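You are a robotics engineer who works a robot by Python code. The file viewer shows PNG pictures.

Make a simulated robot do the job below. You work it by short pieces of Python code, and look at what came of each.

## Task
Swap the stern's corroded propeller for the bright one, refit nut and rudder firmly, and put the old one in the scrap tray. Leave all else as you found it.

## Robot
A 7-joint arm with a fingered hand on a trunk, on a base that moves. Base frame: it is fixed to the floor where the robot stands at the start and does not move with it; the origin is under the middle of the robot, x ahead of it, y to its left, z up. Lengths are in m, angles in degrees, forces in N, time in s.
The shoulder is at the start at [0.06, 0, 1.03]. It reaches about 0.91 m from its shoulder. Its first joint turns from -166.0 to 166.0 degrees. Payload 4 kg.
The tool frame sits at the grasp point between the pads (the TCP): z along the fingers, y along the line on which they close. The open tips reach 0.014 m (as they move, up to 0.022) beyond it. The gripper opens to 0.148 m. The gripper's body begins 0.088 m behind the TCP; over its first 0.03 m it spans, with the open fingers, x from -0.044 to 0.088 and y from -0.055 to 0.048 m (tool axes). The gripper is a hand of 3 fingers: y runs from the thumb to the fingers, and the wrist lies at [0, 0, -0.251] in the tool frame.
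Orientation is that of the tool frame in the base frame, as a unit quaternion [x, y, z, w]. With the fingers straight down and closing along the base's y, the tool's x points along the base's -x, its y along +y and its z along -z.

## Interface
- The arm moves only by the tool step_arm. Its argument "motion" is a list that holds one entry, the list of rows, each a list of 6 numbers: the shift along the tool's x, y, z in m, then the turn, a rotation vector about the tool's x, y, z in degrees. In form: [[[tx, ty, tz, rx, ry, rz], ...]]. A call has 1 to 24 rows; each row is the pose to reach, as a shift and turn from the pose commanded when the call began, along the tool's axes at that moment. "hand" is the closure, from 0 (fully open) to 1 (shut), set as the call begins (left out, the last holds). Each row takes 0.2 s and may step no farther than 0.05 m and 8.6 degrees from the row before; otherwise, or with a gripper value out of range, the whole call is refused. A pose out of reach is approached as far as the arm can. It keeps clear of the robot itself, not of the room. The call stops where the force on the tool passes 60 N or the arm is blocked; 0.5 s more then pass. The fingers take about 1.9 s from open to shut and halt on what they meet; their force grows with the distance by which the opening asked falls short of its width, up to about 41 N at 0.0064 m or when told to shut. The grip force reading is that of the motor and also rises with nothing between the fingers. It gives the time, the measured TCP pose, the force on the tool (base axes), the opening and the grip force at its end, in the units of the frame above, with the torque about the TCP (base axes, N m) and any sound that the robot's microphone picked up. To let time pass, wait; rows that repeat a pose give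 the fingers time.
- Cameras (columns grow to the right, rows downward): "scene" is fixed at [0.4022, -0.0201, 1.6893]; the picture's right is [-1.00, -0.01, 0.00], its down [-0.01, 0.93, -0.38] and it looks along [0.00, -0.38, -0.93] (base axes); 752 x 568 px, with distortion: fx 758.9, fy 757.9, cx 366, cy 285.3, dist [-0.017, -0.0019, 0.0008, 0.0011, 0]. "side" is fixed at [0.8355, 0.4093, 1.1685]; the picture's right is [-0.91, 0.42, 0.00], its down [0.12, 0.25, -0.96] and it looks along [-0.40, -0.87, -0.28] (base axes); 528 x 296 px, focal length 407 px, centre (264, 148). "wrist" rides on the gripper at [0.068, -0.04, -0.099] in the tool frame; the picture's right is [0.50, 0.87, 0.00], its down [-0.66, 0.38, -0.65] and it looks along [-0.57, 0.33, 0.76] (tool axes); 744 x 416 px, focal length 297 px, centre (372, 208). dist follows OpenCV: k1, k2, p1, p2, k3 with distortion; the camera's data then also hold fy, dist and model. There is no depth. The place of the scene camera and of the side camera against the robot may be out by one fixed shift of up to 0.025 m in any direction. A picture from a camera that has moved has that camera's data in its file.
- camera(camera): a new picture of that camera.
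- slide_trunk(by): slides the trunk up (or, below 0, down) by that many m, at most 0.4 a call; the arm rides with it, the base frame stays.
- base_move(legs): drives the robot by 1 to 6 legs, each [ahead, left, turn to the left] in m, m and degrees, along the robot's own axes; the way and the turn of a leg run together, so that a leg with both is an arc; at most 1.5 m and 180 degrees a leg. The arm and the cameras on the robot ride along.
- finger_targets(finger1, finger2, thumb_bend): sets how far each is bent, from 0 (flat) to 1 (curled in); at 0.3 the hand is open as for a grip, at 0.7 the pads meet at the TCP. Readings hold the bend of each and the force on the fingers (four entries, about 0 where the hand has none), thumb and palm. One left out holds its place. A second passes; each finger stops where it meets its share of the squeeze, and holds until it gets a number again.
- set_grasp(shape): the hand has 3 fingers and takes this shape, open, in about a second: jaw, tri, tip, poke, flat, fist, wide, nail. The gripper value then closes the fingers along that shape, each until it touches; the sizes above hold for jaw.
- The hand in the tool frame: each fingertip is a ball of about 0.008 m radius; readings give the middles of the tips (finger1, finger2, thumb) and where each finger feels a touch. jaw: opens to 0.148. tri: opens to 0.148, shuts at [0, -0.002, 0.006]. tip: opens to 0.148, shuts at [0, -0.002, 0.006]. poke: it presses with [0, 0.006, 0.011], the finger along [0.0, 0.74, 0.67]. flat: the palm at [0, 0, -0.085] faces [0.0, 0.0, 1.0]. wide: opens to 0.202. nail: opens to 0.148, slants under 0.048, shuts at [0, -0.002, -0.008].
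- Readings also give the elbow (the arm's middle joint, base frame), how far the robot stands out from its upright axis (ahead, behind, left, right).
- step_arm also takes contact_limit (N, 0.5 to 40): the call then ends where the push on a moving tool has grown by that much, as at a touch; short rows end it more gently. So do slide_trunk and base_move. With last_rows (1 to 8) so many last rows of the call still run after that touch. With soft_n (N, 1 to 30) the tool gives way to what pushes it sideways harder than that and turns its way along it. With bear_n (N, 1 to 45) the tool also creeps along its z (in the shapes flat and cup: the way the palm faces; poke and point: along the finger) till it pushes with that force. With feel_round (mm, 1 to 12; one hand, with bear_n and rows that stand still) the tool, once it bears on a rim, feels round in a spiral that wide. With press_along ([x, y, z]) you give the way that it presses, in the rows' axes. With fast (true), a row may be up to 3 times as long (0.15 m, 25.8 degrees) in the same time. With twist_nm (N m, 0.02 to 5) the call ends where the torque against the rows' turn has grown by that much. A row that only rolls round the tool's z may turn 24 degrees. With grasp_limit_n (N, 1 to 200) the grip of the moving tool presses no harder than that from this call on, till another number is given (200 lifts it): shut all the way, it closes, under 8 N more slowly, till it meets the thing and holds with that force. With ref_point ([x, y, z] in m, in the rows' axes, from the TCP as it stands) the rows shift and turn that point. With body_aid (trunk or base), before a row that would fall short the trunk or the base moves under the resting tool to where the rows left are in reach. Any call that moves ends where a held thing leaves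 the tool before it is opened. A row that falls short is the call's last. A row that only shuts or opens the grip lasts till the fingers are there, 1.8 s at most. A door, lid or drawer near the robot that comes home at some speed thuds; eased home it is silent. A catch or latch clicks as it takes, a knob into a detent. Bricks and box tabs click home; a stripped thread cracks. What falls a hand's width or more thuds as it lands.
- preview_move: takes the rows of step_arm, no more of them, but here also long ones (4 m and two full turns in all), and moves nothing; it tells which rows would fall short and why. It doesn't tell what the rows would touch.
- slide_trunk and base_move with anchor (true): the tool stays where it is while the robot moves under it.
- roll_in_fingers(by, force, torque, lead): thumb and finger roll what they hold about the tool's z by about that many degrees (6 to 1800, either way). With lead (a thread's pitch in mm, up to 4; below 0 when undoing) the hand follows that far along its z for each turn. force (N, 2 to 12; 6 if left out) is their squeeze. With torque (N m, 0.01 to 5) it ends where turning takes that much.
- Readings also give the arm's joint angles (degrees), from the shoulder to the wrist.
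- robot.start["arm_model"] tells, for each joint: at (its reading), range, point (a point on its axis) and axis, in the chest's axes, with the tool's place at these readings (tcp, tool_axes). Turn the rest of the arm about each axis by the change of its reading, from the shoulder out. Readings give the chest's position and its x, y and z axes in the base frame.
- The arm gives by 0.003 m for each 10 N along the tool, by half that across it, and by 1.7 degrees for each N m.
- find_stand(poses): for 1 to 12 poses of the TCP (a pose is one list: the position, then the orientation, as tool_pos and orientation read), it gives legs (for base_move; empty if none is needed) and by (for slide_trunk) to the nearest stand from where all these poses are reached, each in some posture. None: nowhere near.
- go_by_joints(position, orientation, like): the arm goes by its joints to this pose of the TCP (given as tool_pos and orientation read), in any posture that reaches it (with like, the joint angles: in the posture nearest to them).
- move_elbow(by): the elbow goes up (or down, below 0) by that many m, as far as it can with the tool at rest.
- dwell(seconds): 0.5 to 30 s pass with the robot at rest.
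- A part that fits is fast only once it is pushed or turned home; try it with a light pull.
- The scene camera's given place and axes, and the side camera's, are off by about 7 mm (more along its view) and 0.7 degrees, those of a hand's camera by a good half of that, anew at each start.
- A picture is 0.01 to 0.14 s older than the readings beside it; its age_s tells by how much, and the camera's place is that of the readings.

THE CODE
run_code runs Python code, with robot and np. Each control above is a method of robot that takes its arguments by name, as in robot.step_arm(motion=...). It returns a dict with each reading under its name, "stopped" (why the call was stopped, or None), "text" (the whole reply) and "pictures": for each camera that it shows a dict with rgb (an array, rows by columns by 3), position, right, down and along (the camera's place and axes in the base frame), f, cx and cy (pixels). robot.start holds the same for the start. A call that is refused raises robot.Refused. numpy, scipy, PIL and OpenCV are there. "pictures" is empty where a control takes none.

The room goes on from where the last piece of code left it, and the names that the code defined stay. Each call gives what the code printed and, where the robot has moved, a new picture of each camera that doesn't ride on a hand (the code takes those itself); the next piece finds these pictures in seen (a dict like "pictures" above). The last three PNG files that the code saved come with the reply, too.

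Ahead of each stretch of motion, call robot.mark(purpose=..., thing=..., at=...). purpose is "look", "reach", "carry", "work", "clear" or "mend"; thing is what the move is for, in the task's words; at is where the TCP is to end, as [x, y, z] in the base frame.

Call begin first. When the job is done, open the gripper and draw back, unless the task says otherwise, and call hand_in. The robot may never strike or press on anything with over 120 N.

Request:
begin()

```text
The code runs in /workdir/runs/start0.
time_s: 0.0
tool_pos: [0.1621, -0.2779, 1.0548]
orientation: [0.0, 1.0, 0.0, 0.001]
ft_force: [-0.1, -0.1, 0.3]
moment: [0.0, 0.0, 0.02]
gripper_width: 0.148
grip_force: 0.0
shape: jaw
bend: [0.3, 0.3, 0.3]
finger forces: [0.1, 0.1, 0.0, 0.1, 0.1, 0.1]
fingertips: [[0.0712, 0.0407, 0.006], [-0.0705, 0.0416, 0.006], [-0.0001, -0.0827, 0.0057]]
joint angles: [2.4, -20.1, -53.7, 117.4, -16.6, 75.4, -140.0]
elbow: [-0.0381, -0.0234, 1.3532]
trunk travel left (down, up): [-0.465, 0.125]
robot x, y, heading: [0.0008, 0.0015, -0.1]
stands out: [0.261, 0.285, 0.308, 0.37]
chest position: [0.0014, -0.0002, 1.0295]
chest axes: [[1.0, 0.0, 0.0001], [0.0, 1.0, 0.0], [-0.0001, 0.0, 1.0]]
at 0 s; pictures: scene, side
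```

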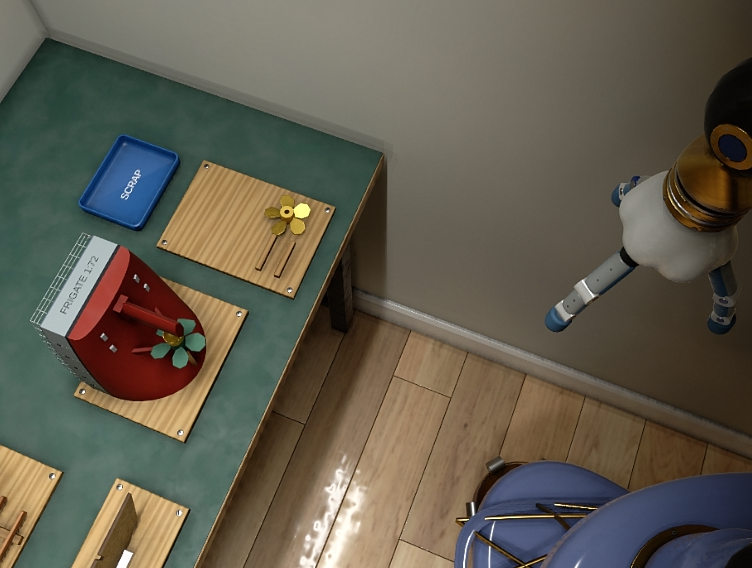

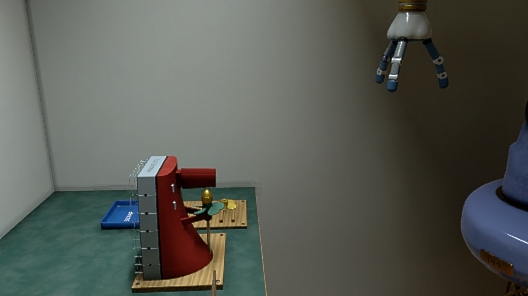

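```python
from PIL import Image
import cv2
print(robot.start.keys())
print(robot.start['arm_model'])
P=robot.start['pictures']
for k,v in P.items():
    print(k,{a:b for a,b in v.items() if a!='rgb'})
def crop(rgb,box,s,name):
    im=Image.fromarray(rgb).crop(box); im=im.resize((int(im.width*s),int(im.height*s)),Image.BICUBIC); im.save(name)
crop(P['scene']['rgb'],(20,210,270,450),4,'a.png')
crop(P['side']['rgb'],(90,140,280,296),6,'b.png')
crop(P['scene']['rgb'],(140,140,350,310),5,'c.png')
```

```text
dict_keys(['stopped', 'text', 'time_s', 'tool_pos', 'orientation', 'ft_force', 'moment', 'gripper_width', 'grip_force', 'shape', 'bend', 'finger forces', 'fingertips', 'joint angles', 'elbow', 'trunk travel left (down, up)', 'robot x, y, heading', 'stands out', 'chest position', 'chest axes', 'pictures', 'arm_model'])
{'at': [2.36, -20.1, -53.72, 117.39, -16.64, 75.43, -140.04], 'range': [[-164.0, 164.0], [-84.0, 118.0], [-147.0, 147.0], [2.0, 147.0], [-164.0, 164.0], [-115.0, 115.0], [-172.0, 172.0]], 'point': [[0.0601, 0.0, -0.1617], [0.0601, 0.0, 0.0002], [0.0254, 0.0014, 0.095], [-0.0364, -0.0255, 0.3237], [0.0255, -0.1157, 0.3315], [0.1622, -0.2789, 0.2762], [0.1622, -0.2789, 0.2062]], 'axis': [[-0.0001, 0.0, -1.0], [0.0411, 0.9992, 0.0], [-0.3433, 0.0141, 0.9391], [0.7808, 0.56, 0.277], [0.6215, -0.742, -0.2515], [0.7666, 0.6421, -0.0001], [0.0, -0.0001, -1.0]], 'slides': [False, False, False, False, False, False, False], 'tcp': [0.1622, -0.2789, 0.0255], 'tool_axes': [[-1.0, 0.0002, 0.0], [0.0002, 1.0, -0.0001], [0.0, -0.0001, -1.0]]}
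scene {'position': array([ 0.4022, -0.0201,  1.6893]), 'right': array([-0.9999, -0.0114,  0.    ]), 'down': array([-0.0105,  0.9254, -0.3789]), 'along': array([ 0.0043, -0.3789, -0.9254]), 'f': 758.9, 'cx': 366.0, 'cy': 285.3, 'fy': 757.9, 'dist': array([-0.017 , -0.0019,  0.0008,  0.0011,  0.    ]), 'model': 'radial', 'age_s': 0.097}
wrist {'position': array([ 0.0933, -0.3187,  1.1544]), 'right': array([-0.499 ,  0.8666, -0.0013]), 'down': array([0.6549, 0.3781, 0.6544]), 'along': array([ 0.5676,  0.3256, -0.7562]), 'f': 296.6, 'cx': 372.0, 'cy': 208.0, 'age_s': 0.088}
side {'position': array([0.8355, 0.4093, 1.1685]), 'right': array([-0.9076,  0.4197,  0.    ]), 'down': array([ 0.1171,  0.2532, -0.9603]), 'along': array([-0.4031, -0.8716, -0.2789]), 'f': 406.6, 'cx': 264.0, 'cy': 148.0, 'age_s': 0.093}
at 0 s; pictures: a.png, b.png, c.png
```

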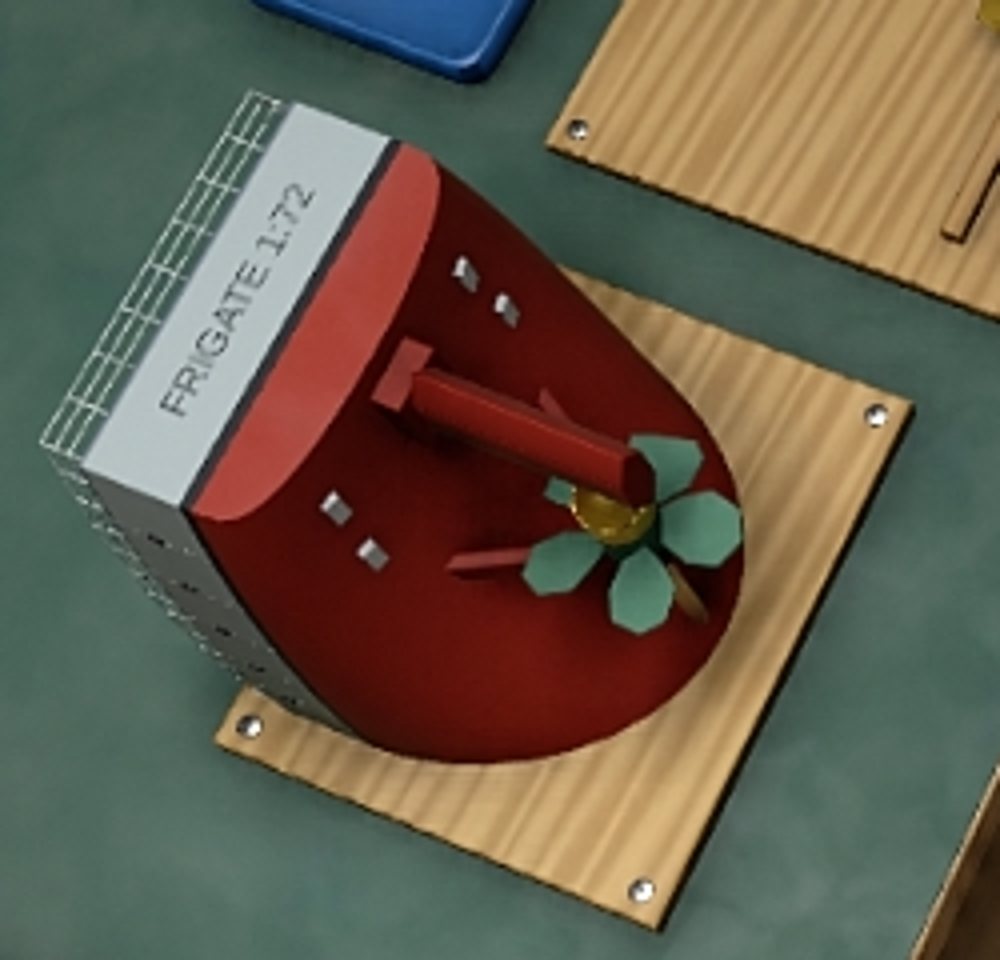

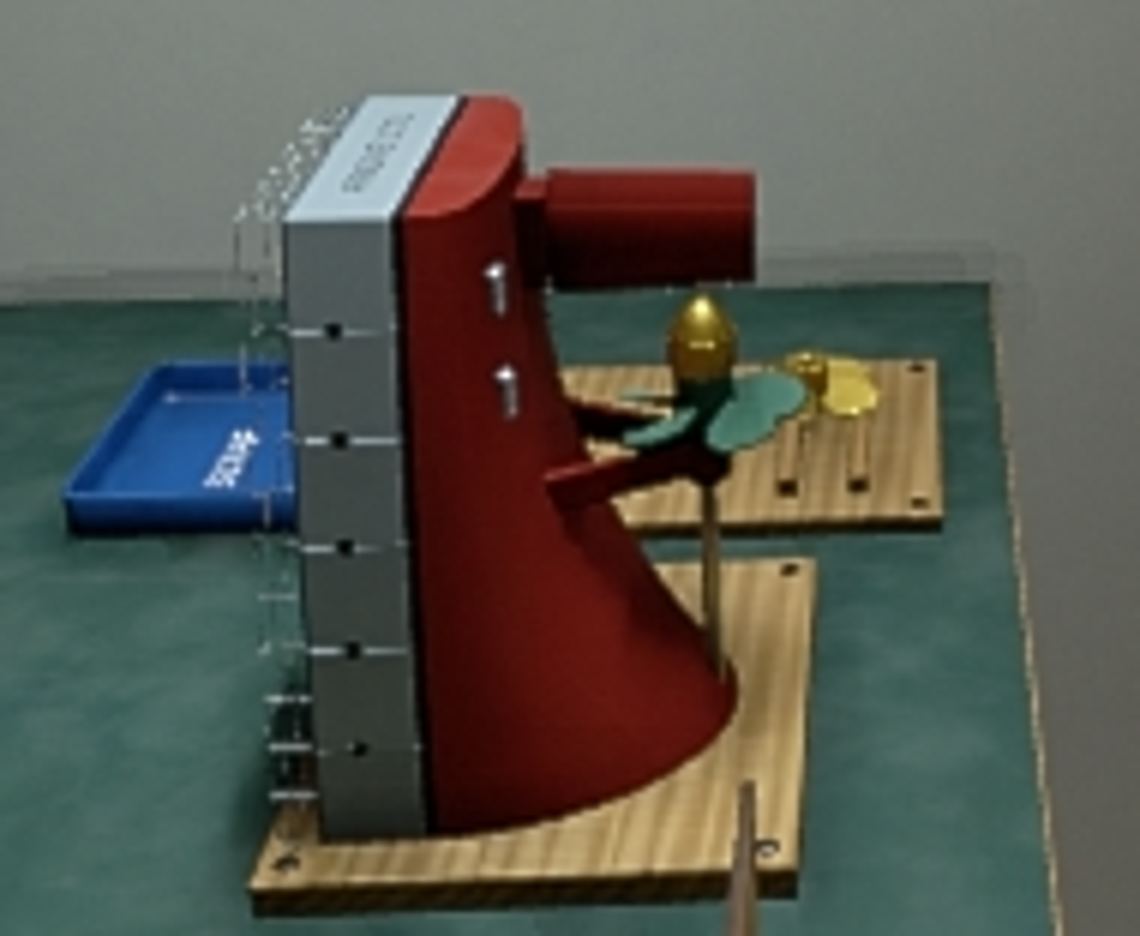

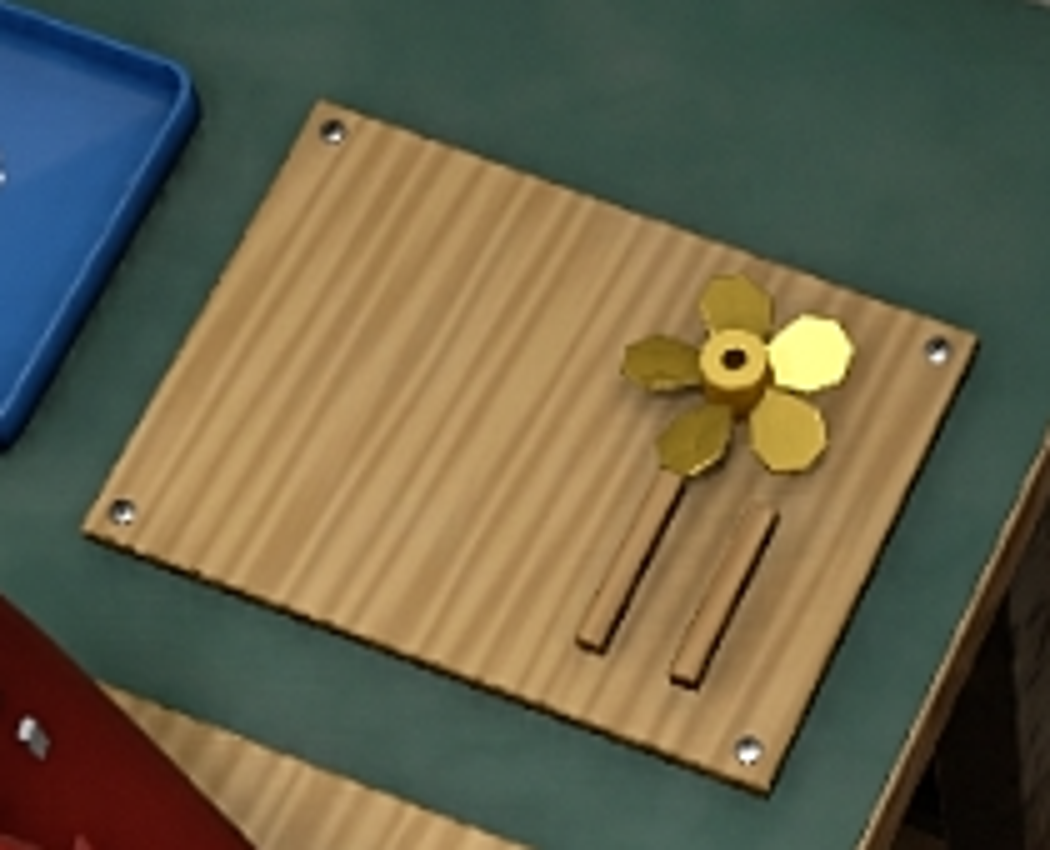

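```python
from scipy.spatial.transform import Rotation as Rot
np.set_printoptions(precision=4,suppress=True)
def ray(c,u,v):
    fx=c['f']; fy=c.get('fy',fx)
    if 'dist' in c and c['dist'] is not None:
        K=np.array([[fx,0,c['cx']],[0,fy,c['cy']],[0,0,1]])
        x,y=cv2.undistortPoints(np.array([[[u,v]]],float),K,np.array(c['dist'],float))[0,0]
    else: x,y=(u-c['cx'])/fx,(v-c['cy'])/fy
    d=np.array(c['right'])*x+np.array(c['down'])*y+np.array(c['along'])
    return np.array(c['position']),d/np.linalg.norm(d)
def proj(c,p):
    q=np.array(p)-c['position']; X=np.array([q@c['right'],q@c['down'],q@c['along']])
    fx=c['f']; fy=c.get('fy',fx)
    K=np.array([[fx,0,c['cx']],[0,fy,c['cy']],[0,0,1]])
    return cv2.projectPoints(X[None],np.zeros(3),np.zeros(3),K,np.array(c.get('dist',np.zeros(5)),float))[0][0,0]
def tri(obs):
    A=np.zeros((3,3));b=np.zeros(3);rs=[]
    for c,u,v in obs:
        o,d=ray(c,u,v);M=np.eye(3)-np.outer(d,d);A+=M;b+=M@o;rs.append((o,M))
    p=np.linalg.solve(A,b)
    return p,[round(float(np.linalg.norm(M@(p-o))),4) for o,M in rs]
def onz(c,u,v,z):
    o,d=ray(c,u,v);return o+d*(z-o[2])/d[2]
S=P['scene'];D=P['side']
sa=lambda x,y:(S,20+x/4-.5,210+y/4-.5)
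sb=lambda x,y:(D,90+x/6-.5,140+y/6-.5)
sc=lambda x,y:(S,140+x/5-.5,140+y/5-.5)
pts={'stern board screw near-front':(sa(641,889),sb(767,849)),
'stern screw far-front':(sa(876,414),sb(790,569)),
'stern screw near-back':(sa(249,726),sb(287,862)),
'parts screw near front':(sc(748,749),sb(919,502)),
'parts screw far front':(sc(937,350),sb(917,368)),
'transom near deck':(sa(85,468),sb(286,221)),
'transom far deck':(sa(294,103),sb(368,97)),
'transom near wl':(sa(183,507),sb(392,219)),
'rudder tip top':(sa(634,450),sb(753,172)),
'rudder root top':(sa(424,368),sb(549,170)),
'new hub top':(sc(733,358),sb(806,358)),
'batten1 near':(sc(591,645),sb(787,482)),
'batten2 near':(sc(685,680),sb(858,480)),
'table corner':((S,384,153),sb(990,283)),
'nut mid':(sa(610,510),sb(702,345)),
}
for k,v in pts.items(): print(k,*tri(v))
Image.fromarray(P['wrist']['rgb']).save('w.png')
crop(S['rgb'],(0,420,220,568),4,'d.png')
```

```text
stern board screw near-front [ 0.6417 -0.21    0.7291] [0.0009, 0.0009]
stern screw far-front [ 0.5787 -0.3708  0.731 ] [0.0011, 0.0011]
stern screw near-back [ 0.7748 -0.261   0.7309] [0.0015, 0.0015]
parts screw near front [ 0.5126 -0.4073  0.7278] [0.001, 0.001]
parts screw far front [ 0.4643 -0.5308  0.7275] [0.0005, 0.0005]
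transom near deck [ 0.7553 -0.2825  0.9245] [0.0019, 0.0019]
transom far deck [ 0.7138 -0.3905  0.9263] [0.0013, 0.0013]
transom near wl [ 0.7271 -0.272   0.9243] [0.0019, 0.0019]
rudder tip top [ 0.611  -0.293   0.9152] [0.0023, 0.0023]
rudder root top [ 0.6707 -0.3152  0.9175] [0.0024, 0.0024]
new hub top [ 0.5204 -0.5172  0.7477] [0.001, 0.001]
batten1 near [ 0.5571 -0.4359  0.7328] [0.0014, 0.0014]
batten2 near [ 0.5307 -0.4258  0.7327] [0.0015, 0.0015]
table corner [ 0.3835 -0.6325  0.7179] [0.0014, 0.0014]
nut mid [ 0.6303 -0.2939  0.8594] [0.0017, 0.0017]
at 0 s; pictures: w.png, d.png
```

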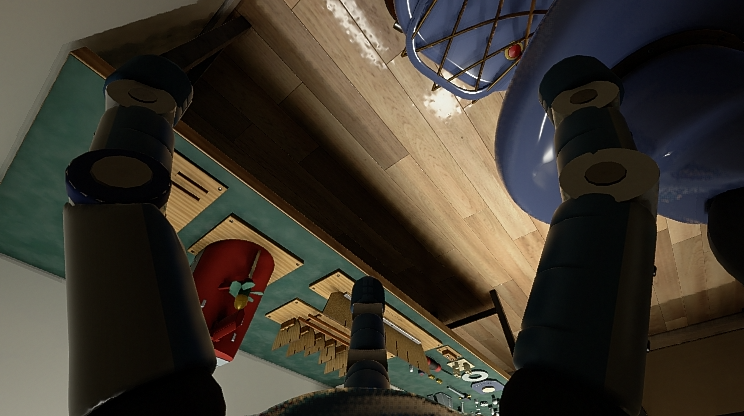

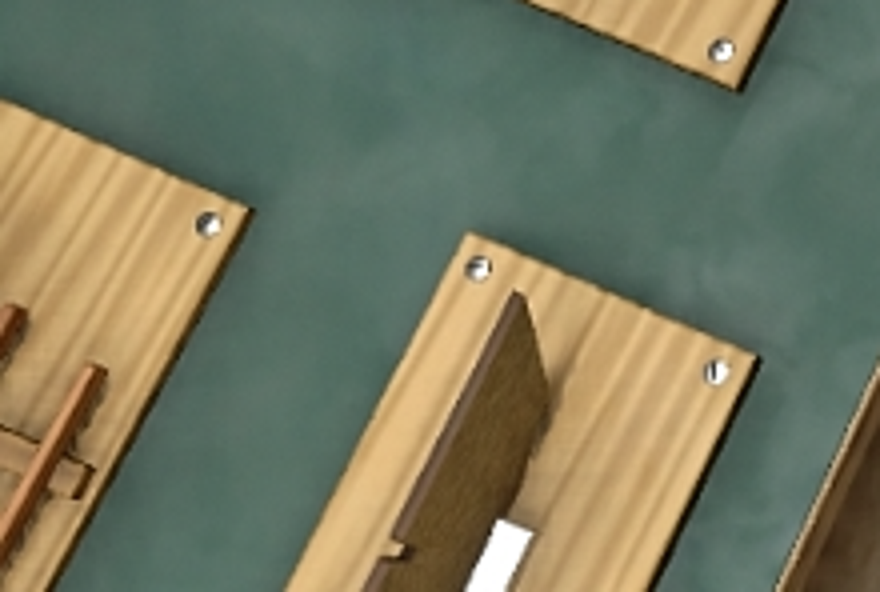

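```python
def avgpic(name,n=6):
    cs=[robot.camera(camera=name)['pictures'][name] for i in range(n)]
    c=dict(cs[-1]); c['rgb']=np.mean([x['rgb'].astype(float) for x in cs],0).round().astype(np.uint8); return c
S=avgpic('scene',4);D=avgpic('side',4)
def cropg(rgb,box,s,name,g=0.7,marks=[]):
    a=(255*(rgb/255.)**g).astype(np.uint8)
    im=Image.fromarray(a).crop(box); im=np.array(im.resize((int(im.width*s),int(im.height*s)),Image.LANCZOS))
    for m in marks:
        cv2.drawMarker(im,(int((m[0]+.5-box[0])*s),int((m[1]+.5-box[1])*s)),(0,255,255),cv2.MARKER_CROSS,14,1)
    if name: Image.fromarray(im).save(name)
    return im
r0=robot.start
R0=Rot.from_quat(r0['orientation']).as_matrix()
tips=[np.array(r0['tool_pos'])+R0@np.array(t) for t in r0['fingertips']]
print(tips)
a=cropg(S['rgb'],(530,160,752,350),4,None,marks=[proj(S,t) for t in tips])
b=cropg(D['rgb'],(360,10,470,105),8,None,marks=[proj(D,t) for t in tips])
Image.fromarray(np.hstack([a,b])).save('a.png')
cropg(S['rgb'],(105,285,215,380),10,'b.png')
cropg(D['rgb'],(165,160,250,235),12,'c.png')
```

```text
[array([ 0.0909, -0.2372,  1.0487]), array([ 0.2326, -0.2363,  1.0489]), array([ 0.1622, -0.3606,  1.0491])]
at 0 s; pictures: a.png, b.png, c.png
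```

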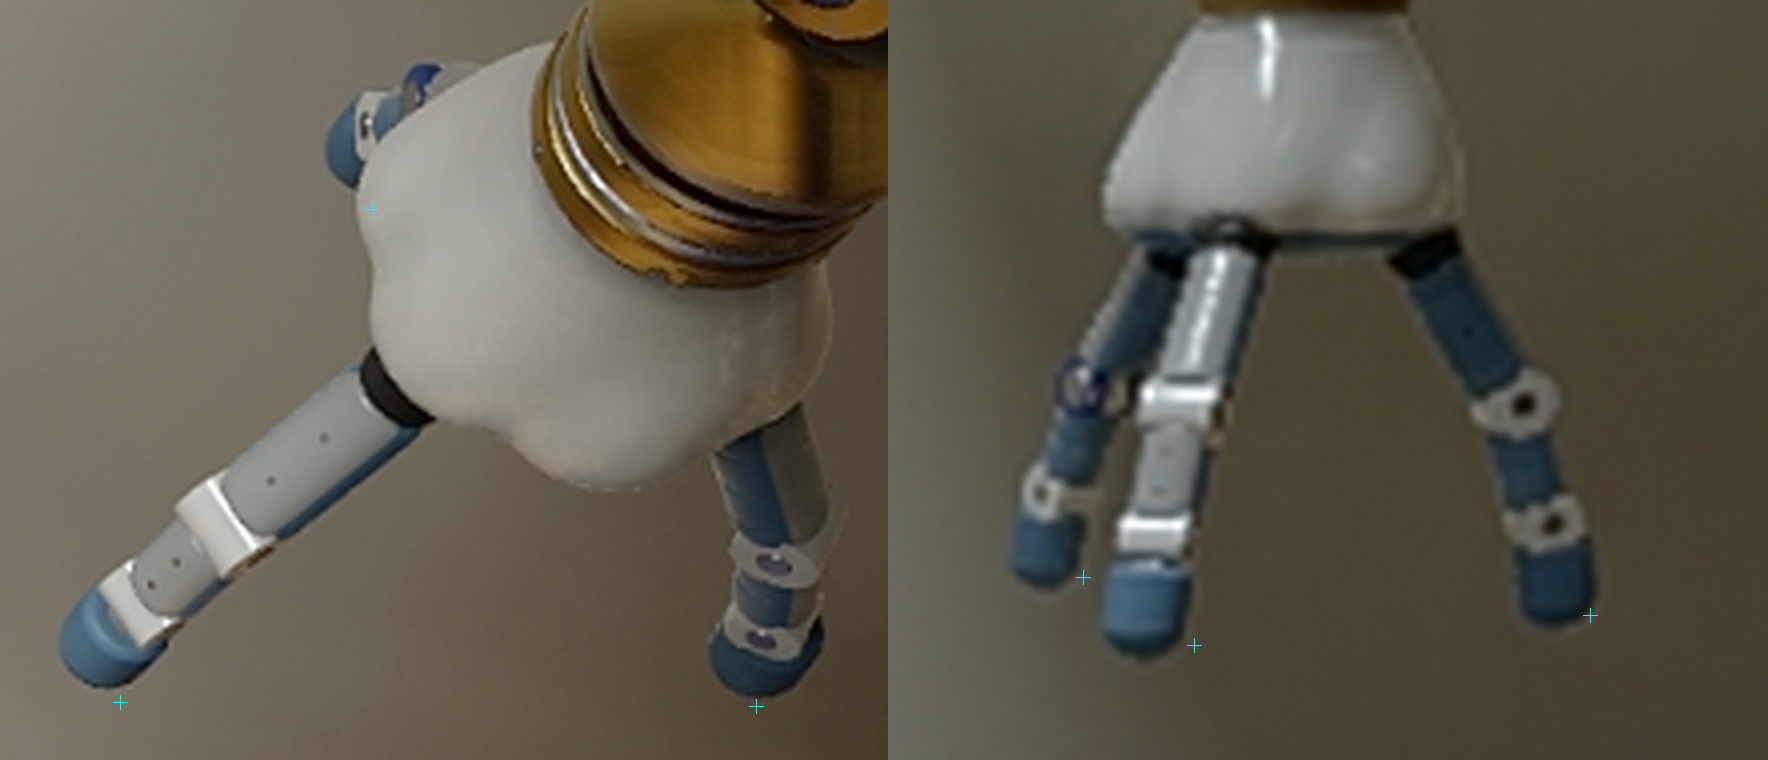

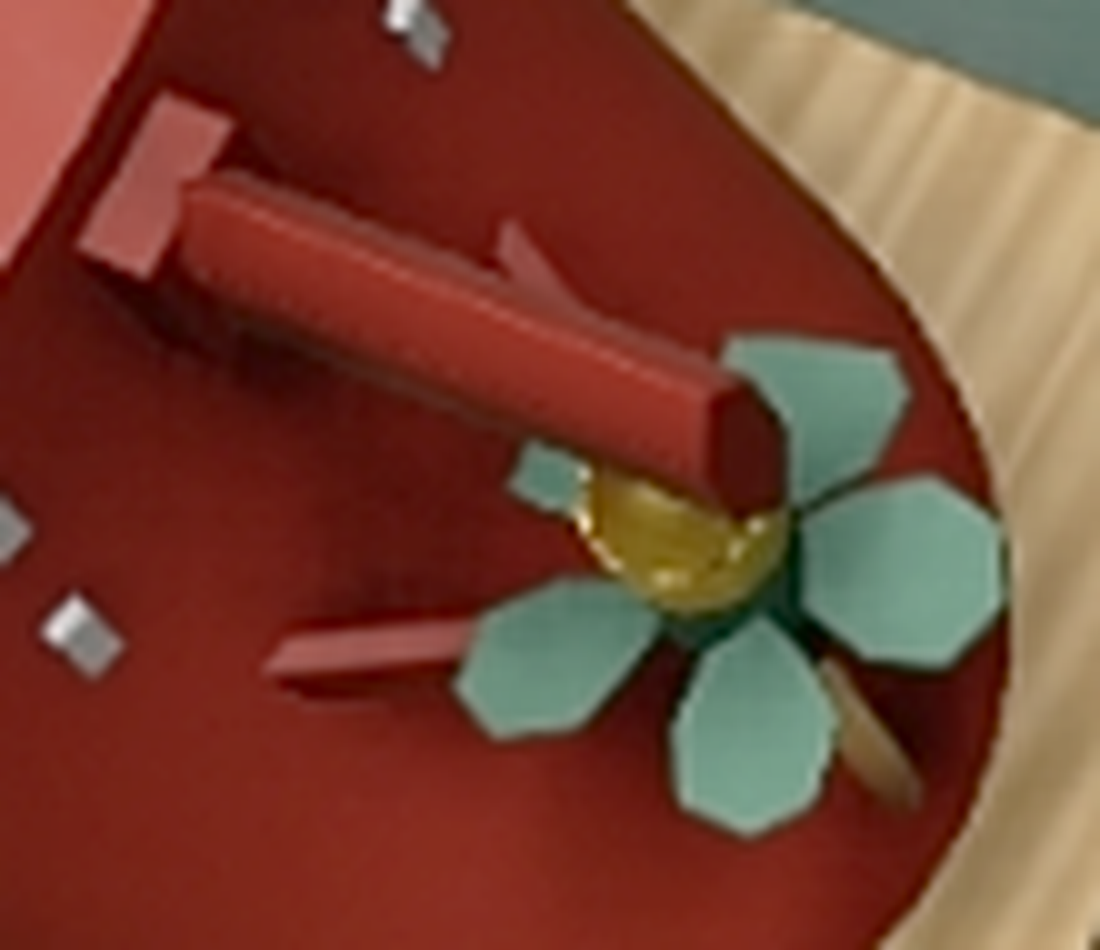

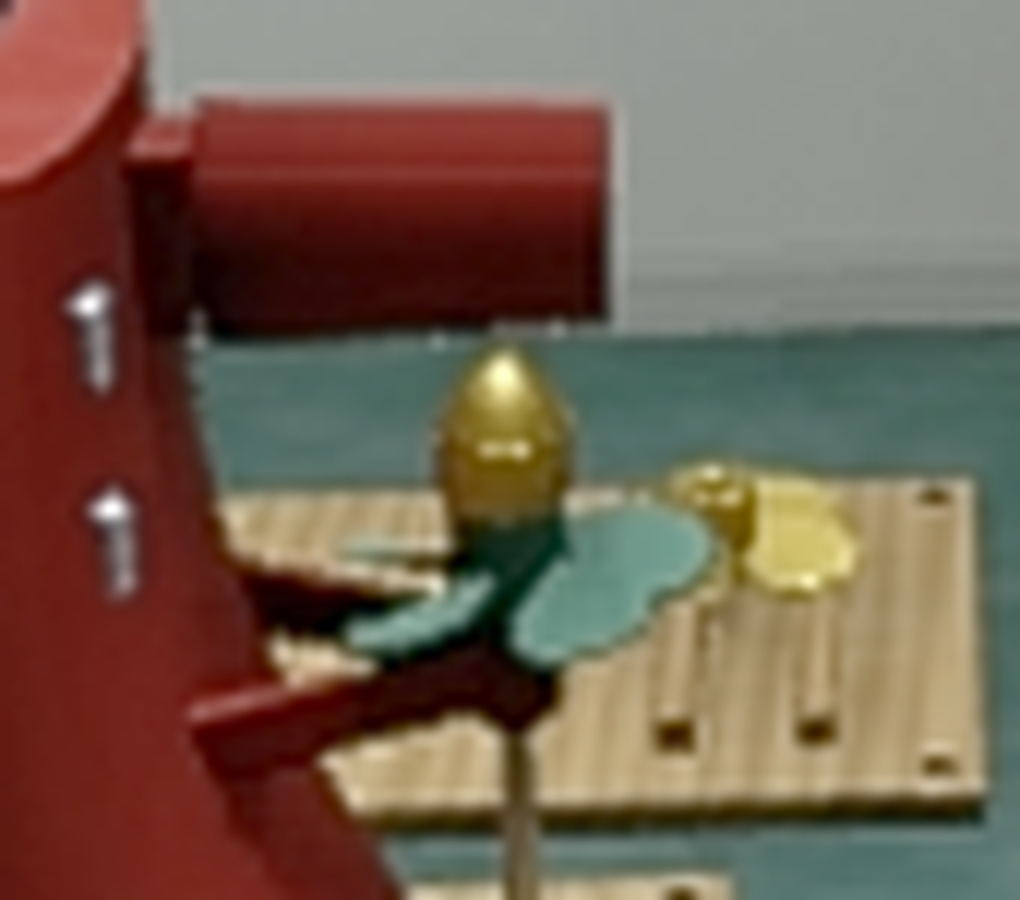

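```python
fa=lambda x,y:(S,530+x/4-.5,160+y/4-.5)
fb=lambda x,y:(D,360+(x-888)/8-.5,10+y/8-.5)
for t,o in zip(tips,[(fa(763,660),fb(1556,594)),(fa(101,647),fb(1145,622)),(fa(362,152),fb(1045,557))]):
    p,e=tri(o);print(t-p,e)
a_=pts
A=tri(a_['stern board screw near-front'])[0];B=tri(a_['stern screw far-front'])[0];C=tri(a_['stern screw near-back'])[0]
print(np.degrees(np.arctan2(*(A-B)[[1,0]]))-90,np.degrees(np.arctan2(*(C-A)[[1,0]])))
ra=lambda x,y:(S,105+x/10-.5,285+y/10-.5)
rb=lambda x,y:(D,165+x/12-.5,160+y/12-.5)
print('rudder top tip',tri([ra(735,378),rb(608,102)]))
print('rudder top root',tri([ra(215,175),rb(197,100)]))
print('socket near top outer',tri([ra(148,278),rb(190,155)]))
for x,y in [(710,400),(705,480),(745,518),(785,500),(778,420)]:
    o,d=ray(*ra(x,y)); u=np.array([.932,-.362,0]);v=np.array([.362,.932,0]);p0=np.array([.611,-.293,.9152])
    p=o+d*((p0-o)@u)/(d@u);print((p-p0)@v,p[2])
```

```text
[-0.0002  0.0104 -0.0048] [0.0016, 0.0016]
[-0.0052  0.012  -0.0049] [0.0009, 0.0009]
[-0.003   0.0134 -0.0048] [0.0007, 0.0007]
-21.399519501059032 -20.967539341704086
rudder top tip (array([ 0.6108, -0.2925,  0.9157]), [0.0023, 0.0023])
rudder top root (array([ 0.6705, -0.3149,  0.9174]), [0.0028, 0.0028])
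socket near top outer (array([ 0.6761, -0.3035,  0.9133]), [0.0012, 0.0012])
0.003182880437110745 0.9119266177460331
0.009416019098340288 0.9019457547603884
0.008150481845440045 0.8852632990943734
0.0026768509329943594 0.8764372425711755
-0.002416113540444239 0.890353393348156
at 0 s; pictures: none, as the robot has not moved
```

```python
OFF=np.array([-.003,.012,-.005])
TH=np.radians(-21.2)
U=np.array([np.cos(TH),np.sin(TH),0]);V=np.array([-np.sin(TH),np.cos(TH),0]);Z=np.array([0,0,1.])
B2=np.array([U,V,Z])
uv=lambda p:B2@np.array(p)
xy=lambda q:B2.T@np.array(q)
for k,v in pts.items(): print(k,uv(tri(v)[0]+OFF))
for q in [(122,136),(181,152),(138,231),(78,205)]: print('tray',uv(onz(S,*q,0.734)+OFF))
for q in [(380,315),(740,450)]: print('wall foot',uv(onz(S,*q,0.005)+OFF))
for q in [(384,153),(200,560)]: print('edge',uv(onz(S,*q,0.72)+OFF))
for q in [(668,478),(765,512),(591,645),(685,680)]: print('batten',uv(onz(*sc(*q),0.733)+OFF))
AM=robot.start['arm_model']
def fk(q):
    T=np.eye(4)
    out=[]
    for a,a0,p,ax in zip(q,AM['at'],AM['point'],AM['axis']):
        ax=np.array(ax)/np.linalg.norm(ax);R=Rot.from_rotvec(ax*np.radians(a-a0)).as_matrix();M=np.eye(4);M[:3,:3]=R;M[:3,3]=np.array(p)-R@np.array(p);T=T@M
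    E=np.eye(4);E[:3,:3]=np.array(AM['tool_axes']).T;E[:3,3]=AM['tcp']
    return T@E
def Rdown(yaw=0):
    # tool x=-U, y=V, z=-Z, turned by yaw (ccw from above)
    return Rot.from_euler('z',yaw,degrees=True).as_matrix()@np.array([-U,V,-Z]).T
pose=lambda q,R:list(xy(q))+list(Rot.from_matrix(R).as_quat())
print(robot.find_stand(poses=[pose([.70,-.04,.97],Rdown()),pose([.687,-.036,.85],Rdown()),pose([.665,-.283,.74],Rdown()),pose([.84,-.25,.74],Rdown()),pose([.84,-.25,.85],Rdown())])['text'])
```

```text
stern board screw near-front [0.6671 0.0464 0.7241]
stern screw far-front [ 0.6665 -0.1263  0.726 ]
stern screw near-back [0.8096 0.0469 0.7259]
parts screw near front [ 0.618  -0.1842  0.7228]
parts screw far front [ 0.6177 -0.3168  0.7225]
transom near deck [0.7992 0.0198 0.9195]
transom far deck [ 0.7995 -0.0958  0.9213]
transom near wl [0.7692 0.0195 0.9193]
rudder tip top [ 0.6685 -0.0421  0.9102]
rudder root top [ 0.7321 -0.0413  0.9125]
new hub top [ 0.6651 -0.2839  0.7427]
batten1 near [ 0.6699 -0.1948  0.7278]
batten2 near [ 0.6417 -0.195   0.7277]
table corner [ 0.5791 -0.4409  0.7129]
nut mid [ 0.6868 -0.0359  0.8544]
tray [ 0.9466 -0.3141  0.729 ]
tray [ 0.8521 -0.3218  0.729 ]
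tray [ 0.8489 -0.1837  0.729 ]
tray [ 0.9487 -0.1884  0.729 ]
wall foot [ 0.5729 -0.4452 -0.    ]
wall foot [-0.2813 -0.4456 -0.    ]
edge [ 0.5773 -0.4392  0.715 ]
edge [0.5754 0.1753 0.715 ]
batten [ 0.67   -0.2488  0.728 ]
batten [ 0.6404 -0.2493  0.728 ]
batten [ 0.6684 -0.1944  0.728 ]
batten [ 0.64   -0.1945  0.728 ]
legs: [[0.225, -0.225, 0.0]]
by: 0.0
at 0 s; pictures: scene, side
```

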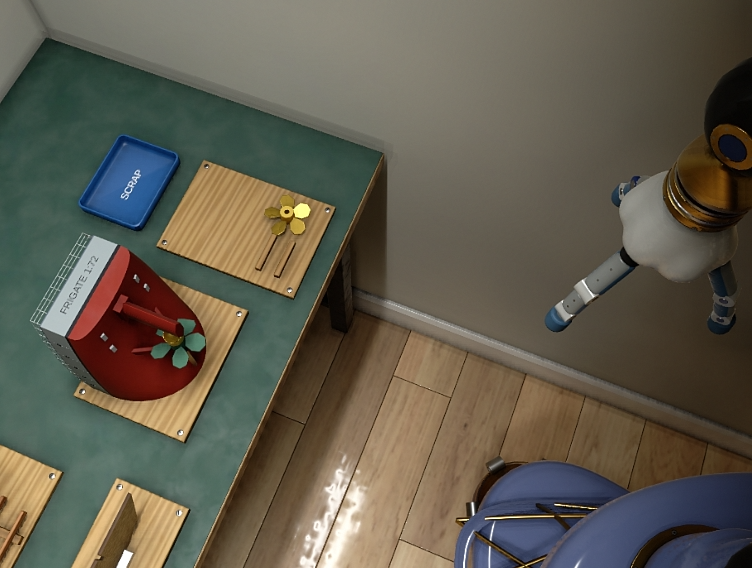

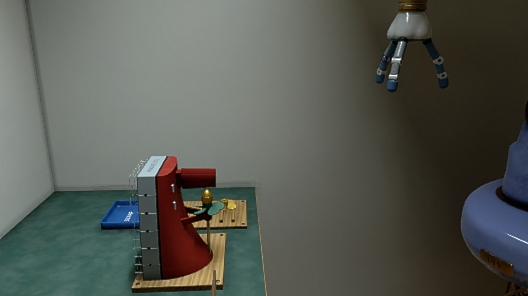

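```python
LAST={}
def show(r,keys=('ft_force','moment','gripper_width','grip_force','finger forces')):
    global LAST
    LAST=r
    R=Rot.from_quat(r['orientation']).as_matrix()
    e=(B2@Rot.from_matrix(R@Rdown().T).as_rotvec(degrees=True))
    print('t',r['time_s'],'uvz',uv(r['tool_pos']),'rot',e.round(1),'F',uv(r['ft_force']).round(1),'M',uv(r['moment']).round(2),'w',r['gripper_width'],'g',r['grip_force'],r['finger forces'],'stop:',r['stopped'])
    for l in r['text'].split('\n'):
        if 'sound' in l.lower() or 'heard' in l.lower(): print('  ',l)
    return r
robot.mark(purpose='reach',thing='rudder',at=list(xy([.70,-.04,.895])))
r=robot.base_move(legs=[[0.255,-0.058,-21.2]]);show(r);print(r['text'])
W=[robot.camera(camera='wrist')['pictures']['wrist']]
cropg(W[0]['rgb'],(0,0,744,416),2,'w.png',g=.8);
```

```text
t 2.5 uvz [ 0.4217 -0.2914  1.0546] rot [-0.   0.1 -0.8] F [-1.   0.6  0.4] M [-0.02 -0.01  0.01] w 0.148 g 0.0 [0.1, 0.0, 0.1, 0.1, 0.0, 0.0] stop: None
time_s: 2.5
tool_pos: [0.2878, -0.4242, 1.0546]
orientation: [0.191, 0.982, 0.0, -0.001]
ft_force: [-0.7, 0.9, 0.4]
moment: [-0.02, 0.0, 0.01]
gripper_width: 0.148
grip_force: 0.0
shape: jaw
bend: [0.3, 0.3, 0.3]
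finger forces: [0.1, 0.0, 0.1, 0.1, 0.0, 0.0]
fingertips: [[0.0712, 0.0407, 0.006], [-0.0705, 0.0416, 0.006], [-0.0001, -0.0827, 0.0057]]
joint angles: [2.4, -20.1, -53.7, 117.4, -16.6, 75.4, -140.0]
elbow: [0.1975, -0.1152, 1.3564]
trunk travel left (down, up): [-0.465, 0.125]
robot x, y, heading: [0.239, -0.1039, -21.8]
stands out: [0.261, 0.325, 0.318, 0.37]
chest position: [0.2406, -0.1059, 1.0297]
chest axes: [[0.9281, -0.3723, -0.0001], [0.3723, 0.9281, 0.0], [0.0001, -0.0001, 1.0]]
at 2 s; pictures: scene, side, w.png
```

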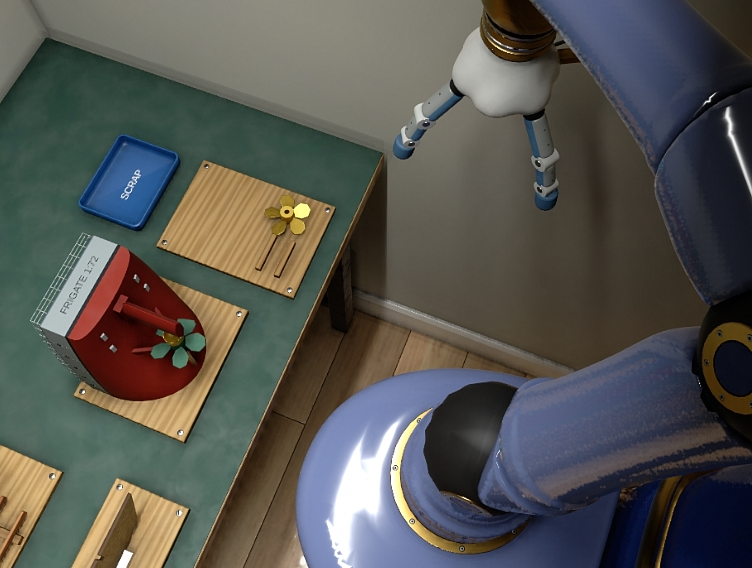

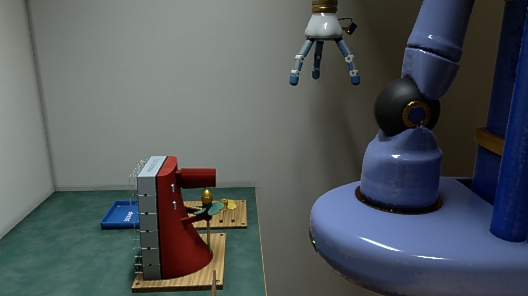

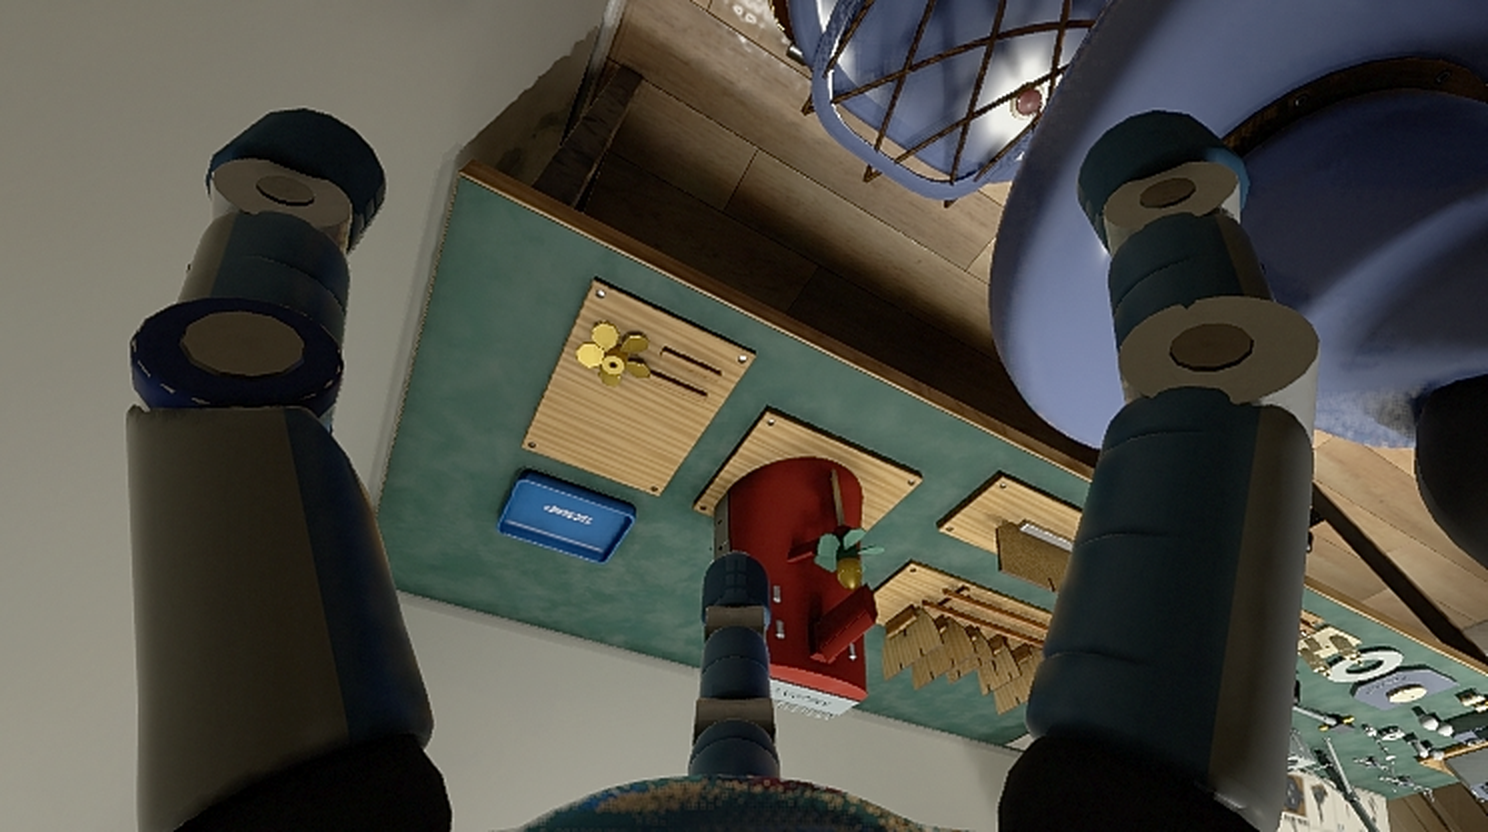

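```python
from scipy.spatial.transform import Slerp
def cur():
    return uv(LAST['tool_pos']),Rot.from_quat(LAST['orientation']).as_matrix()
# orientation is printed with 3 digits only; fine to 0.1 degree
def rows_for(wps,step=0.04,astep=7.5,ease=True,n=None):
    p0,R0=cur()
    Ps=[p0]+[np.array(w[0],float) for w in wps]
    Rs=[R0]
    for w in wps: Rs.append(Rs[-1] if w[1] is None else w[1])
    L=[max(np.linalg.norm(Ps[i+1]-Ps[i])/step,np.degrees(Rot.from_matrix(Rs[i].T@Rs[i+1]).magnitude())/astep,1e-6) for i in range(len(wps))]
    s=np.concatenate([[0],np.cumsum(L)])
    if n is None: n=max(1,int(np.ceil(s[-1]*(1.25 if ease else 1))))
    t=np.arange(1,n+1)/n
    if ease and n>2: t=t-0.22*np.sin(2*np.pi*t)/(2*np.pi)*1.0
    sl=Slerp(s,Rot.from_matrix(Rs));rows=[]
    for x in np.clip(t*s[-1],0,s[-1]):
        p=np.array([np.interp(x,s,[q[k] for q in Ps]) for k in range(3)])
        rows.append([float(a) for a in list(R0.T@xy(p-p0))+list((Rot.from_matrix(R0).inv()*sl(x)).as_rotvec(degrees=True))])
    return rows
def go(*wps,step=0.04,astep=7,ease=True,n=None,hold=0,**kw):
    rows=rows_for(wps,step,astep,ease,n); rows+= [rows[-1]]*hold
    return show(robot.step_arm(motion=[rows],**kw))
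def wpic(name='w.png',box=(0,0,744,416),s=2,g=.75,marks=[]):
    c=robot.camera(camera='wrist')['pictures']['wrist'];c=dict(c);c['tcp']=cur();W.append(c)
    cropg(c['rgb'],box,s,name,g,marks=[proj(c,xy(m)) for m in marks]);print('W',len(W)-1);return c
print(robot.preview_move(motion=[rows_for([([.62,-.07,.965],Rdown())])])['text'])
r=go(([.62,-.07,.965],Rdown()),hand=0.45)
print(r['joint angles'],r['fingertips'],r['bend'])
wpic(marks=[[.6685,-.0421,.9102],[.7321,-.0413,.9125],[.6868,-.0359,.8544]]);
```

```text
every row is in reach
fingertips at the last pose, as now bent (base frame): [[0.501, -0.225, 0.96], [0.633, -0.276, 0.96], [0.523, -0.366, 0.96]]
t 4.9 uvz [ 0.6189 -0.0691  0.9664] rot [-0.2 -0.  -0.1] F [0.3 0.2 0.8] M [ 0.   -0.01 -0.01] w 0.081 g 0.0 [0.1, 0.0, 0.0, 0.0, 0.0, 0.0] stop: None
[-11.7, -4.2, -20.9, 128.0, -2.1, 55.9, -98.5] [[0.0424, 0.0238, 0.0058], [-0.0411, 0.024, 0.0061], [0.0008, -0.0487, 0.0062]] [0.48, 0.48, 0.48]
W 1
at 5 s; pictures: scene, side, w.png
```

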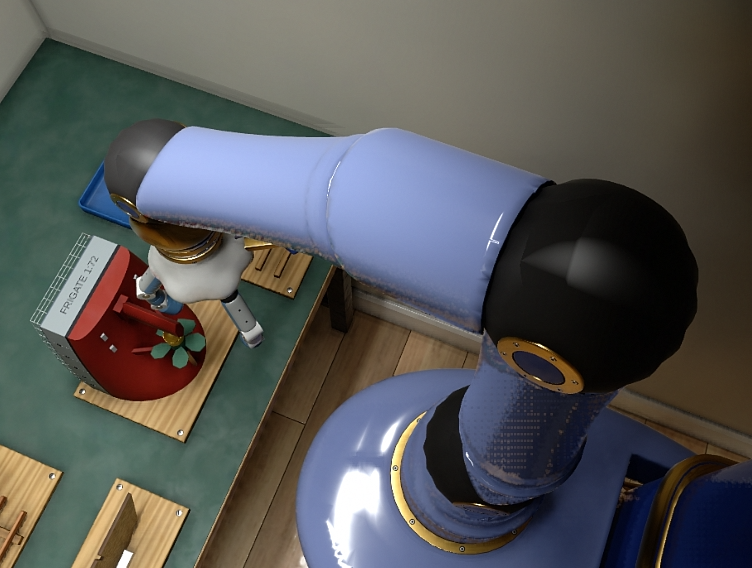

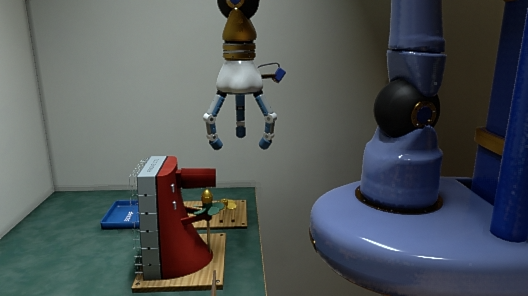

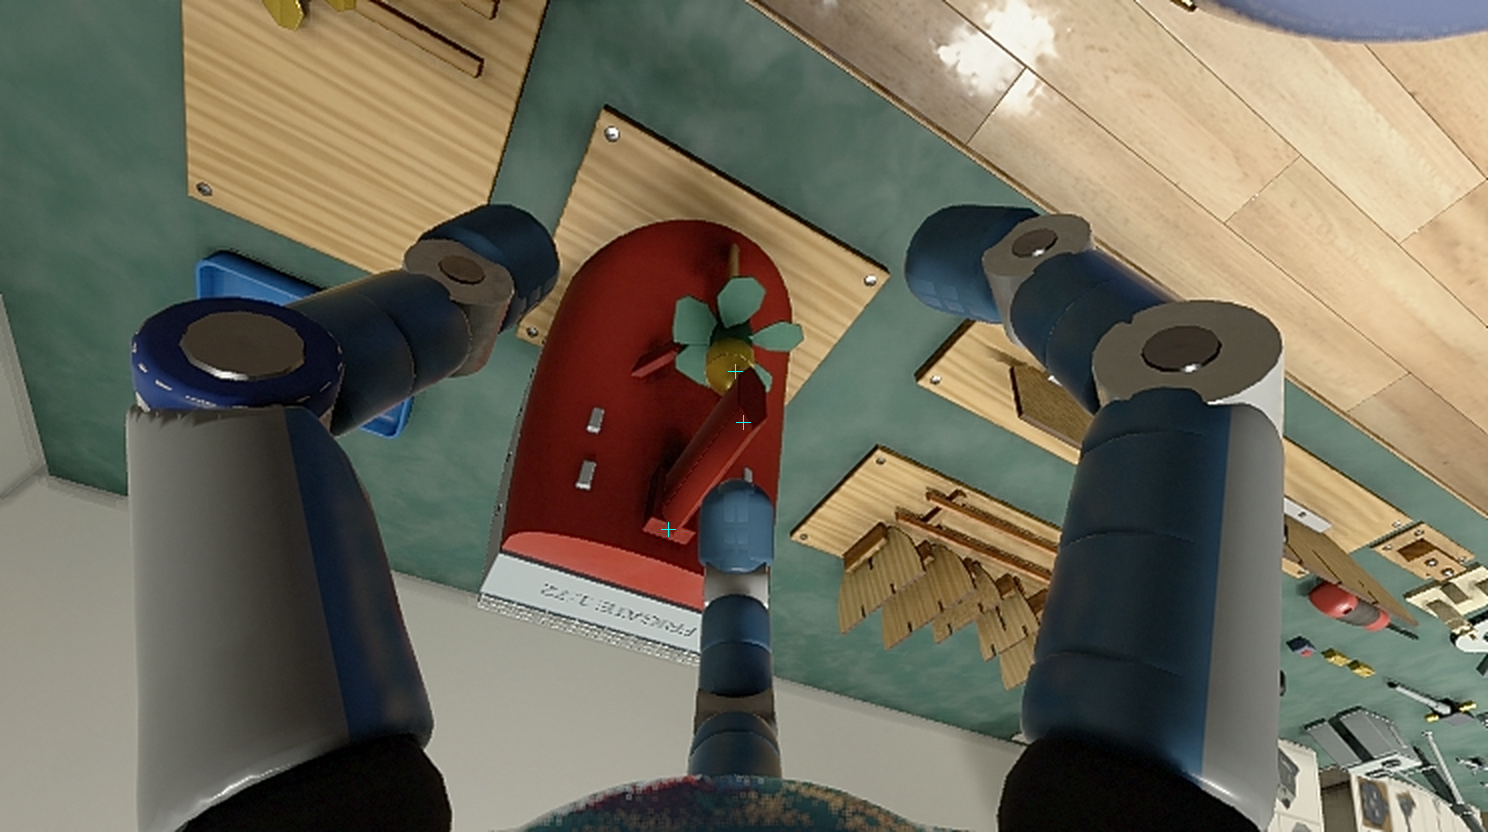

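```python
def wavg(n=3):
    c=avgpic('wrist',n);c['tcp']=cur();return c
W[1]=wavg()
cropg(W[1]['rgb'],(305,130,415,280),7,'a.png',g=.55)
cropg(W[0]['rgb'],(385,250,455,340),11,'b.png',g=.55);
```

```text
at 5 s; pictures: a.png, b.png
```

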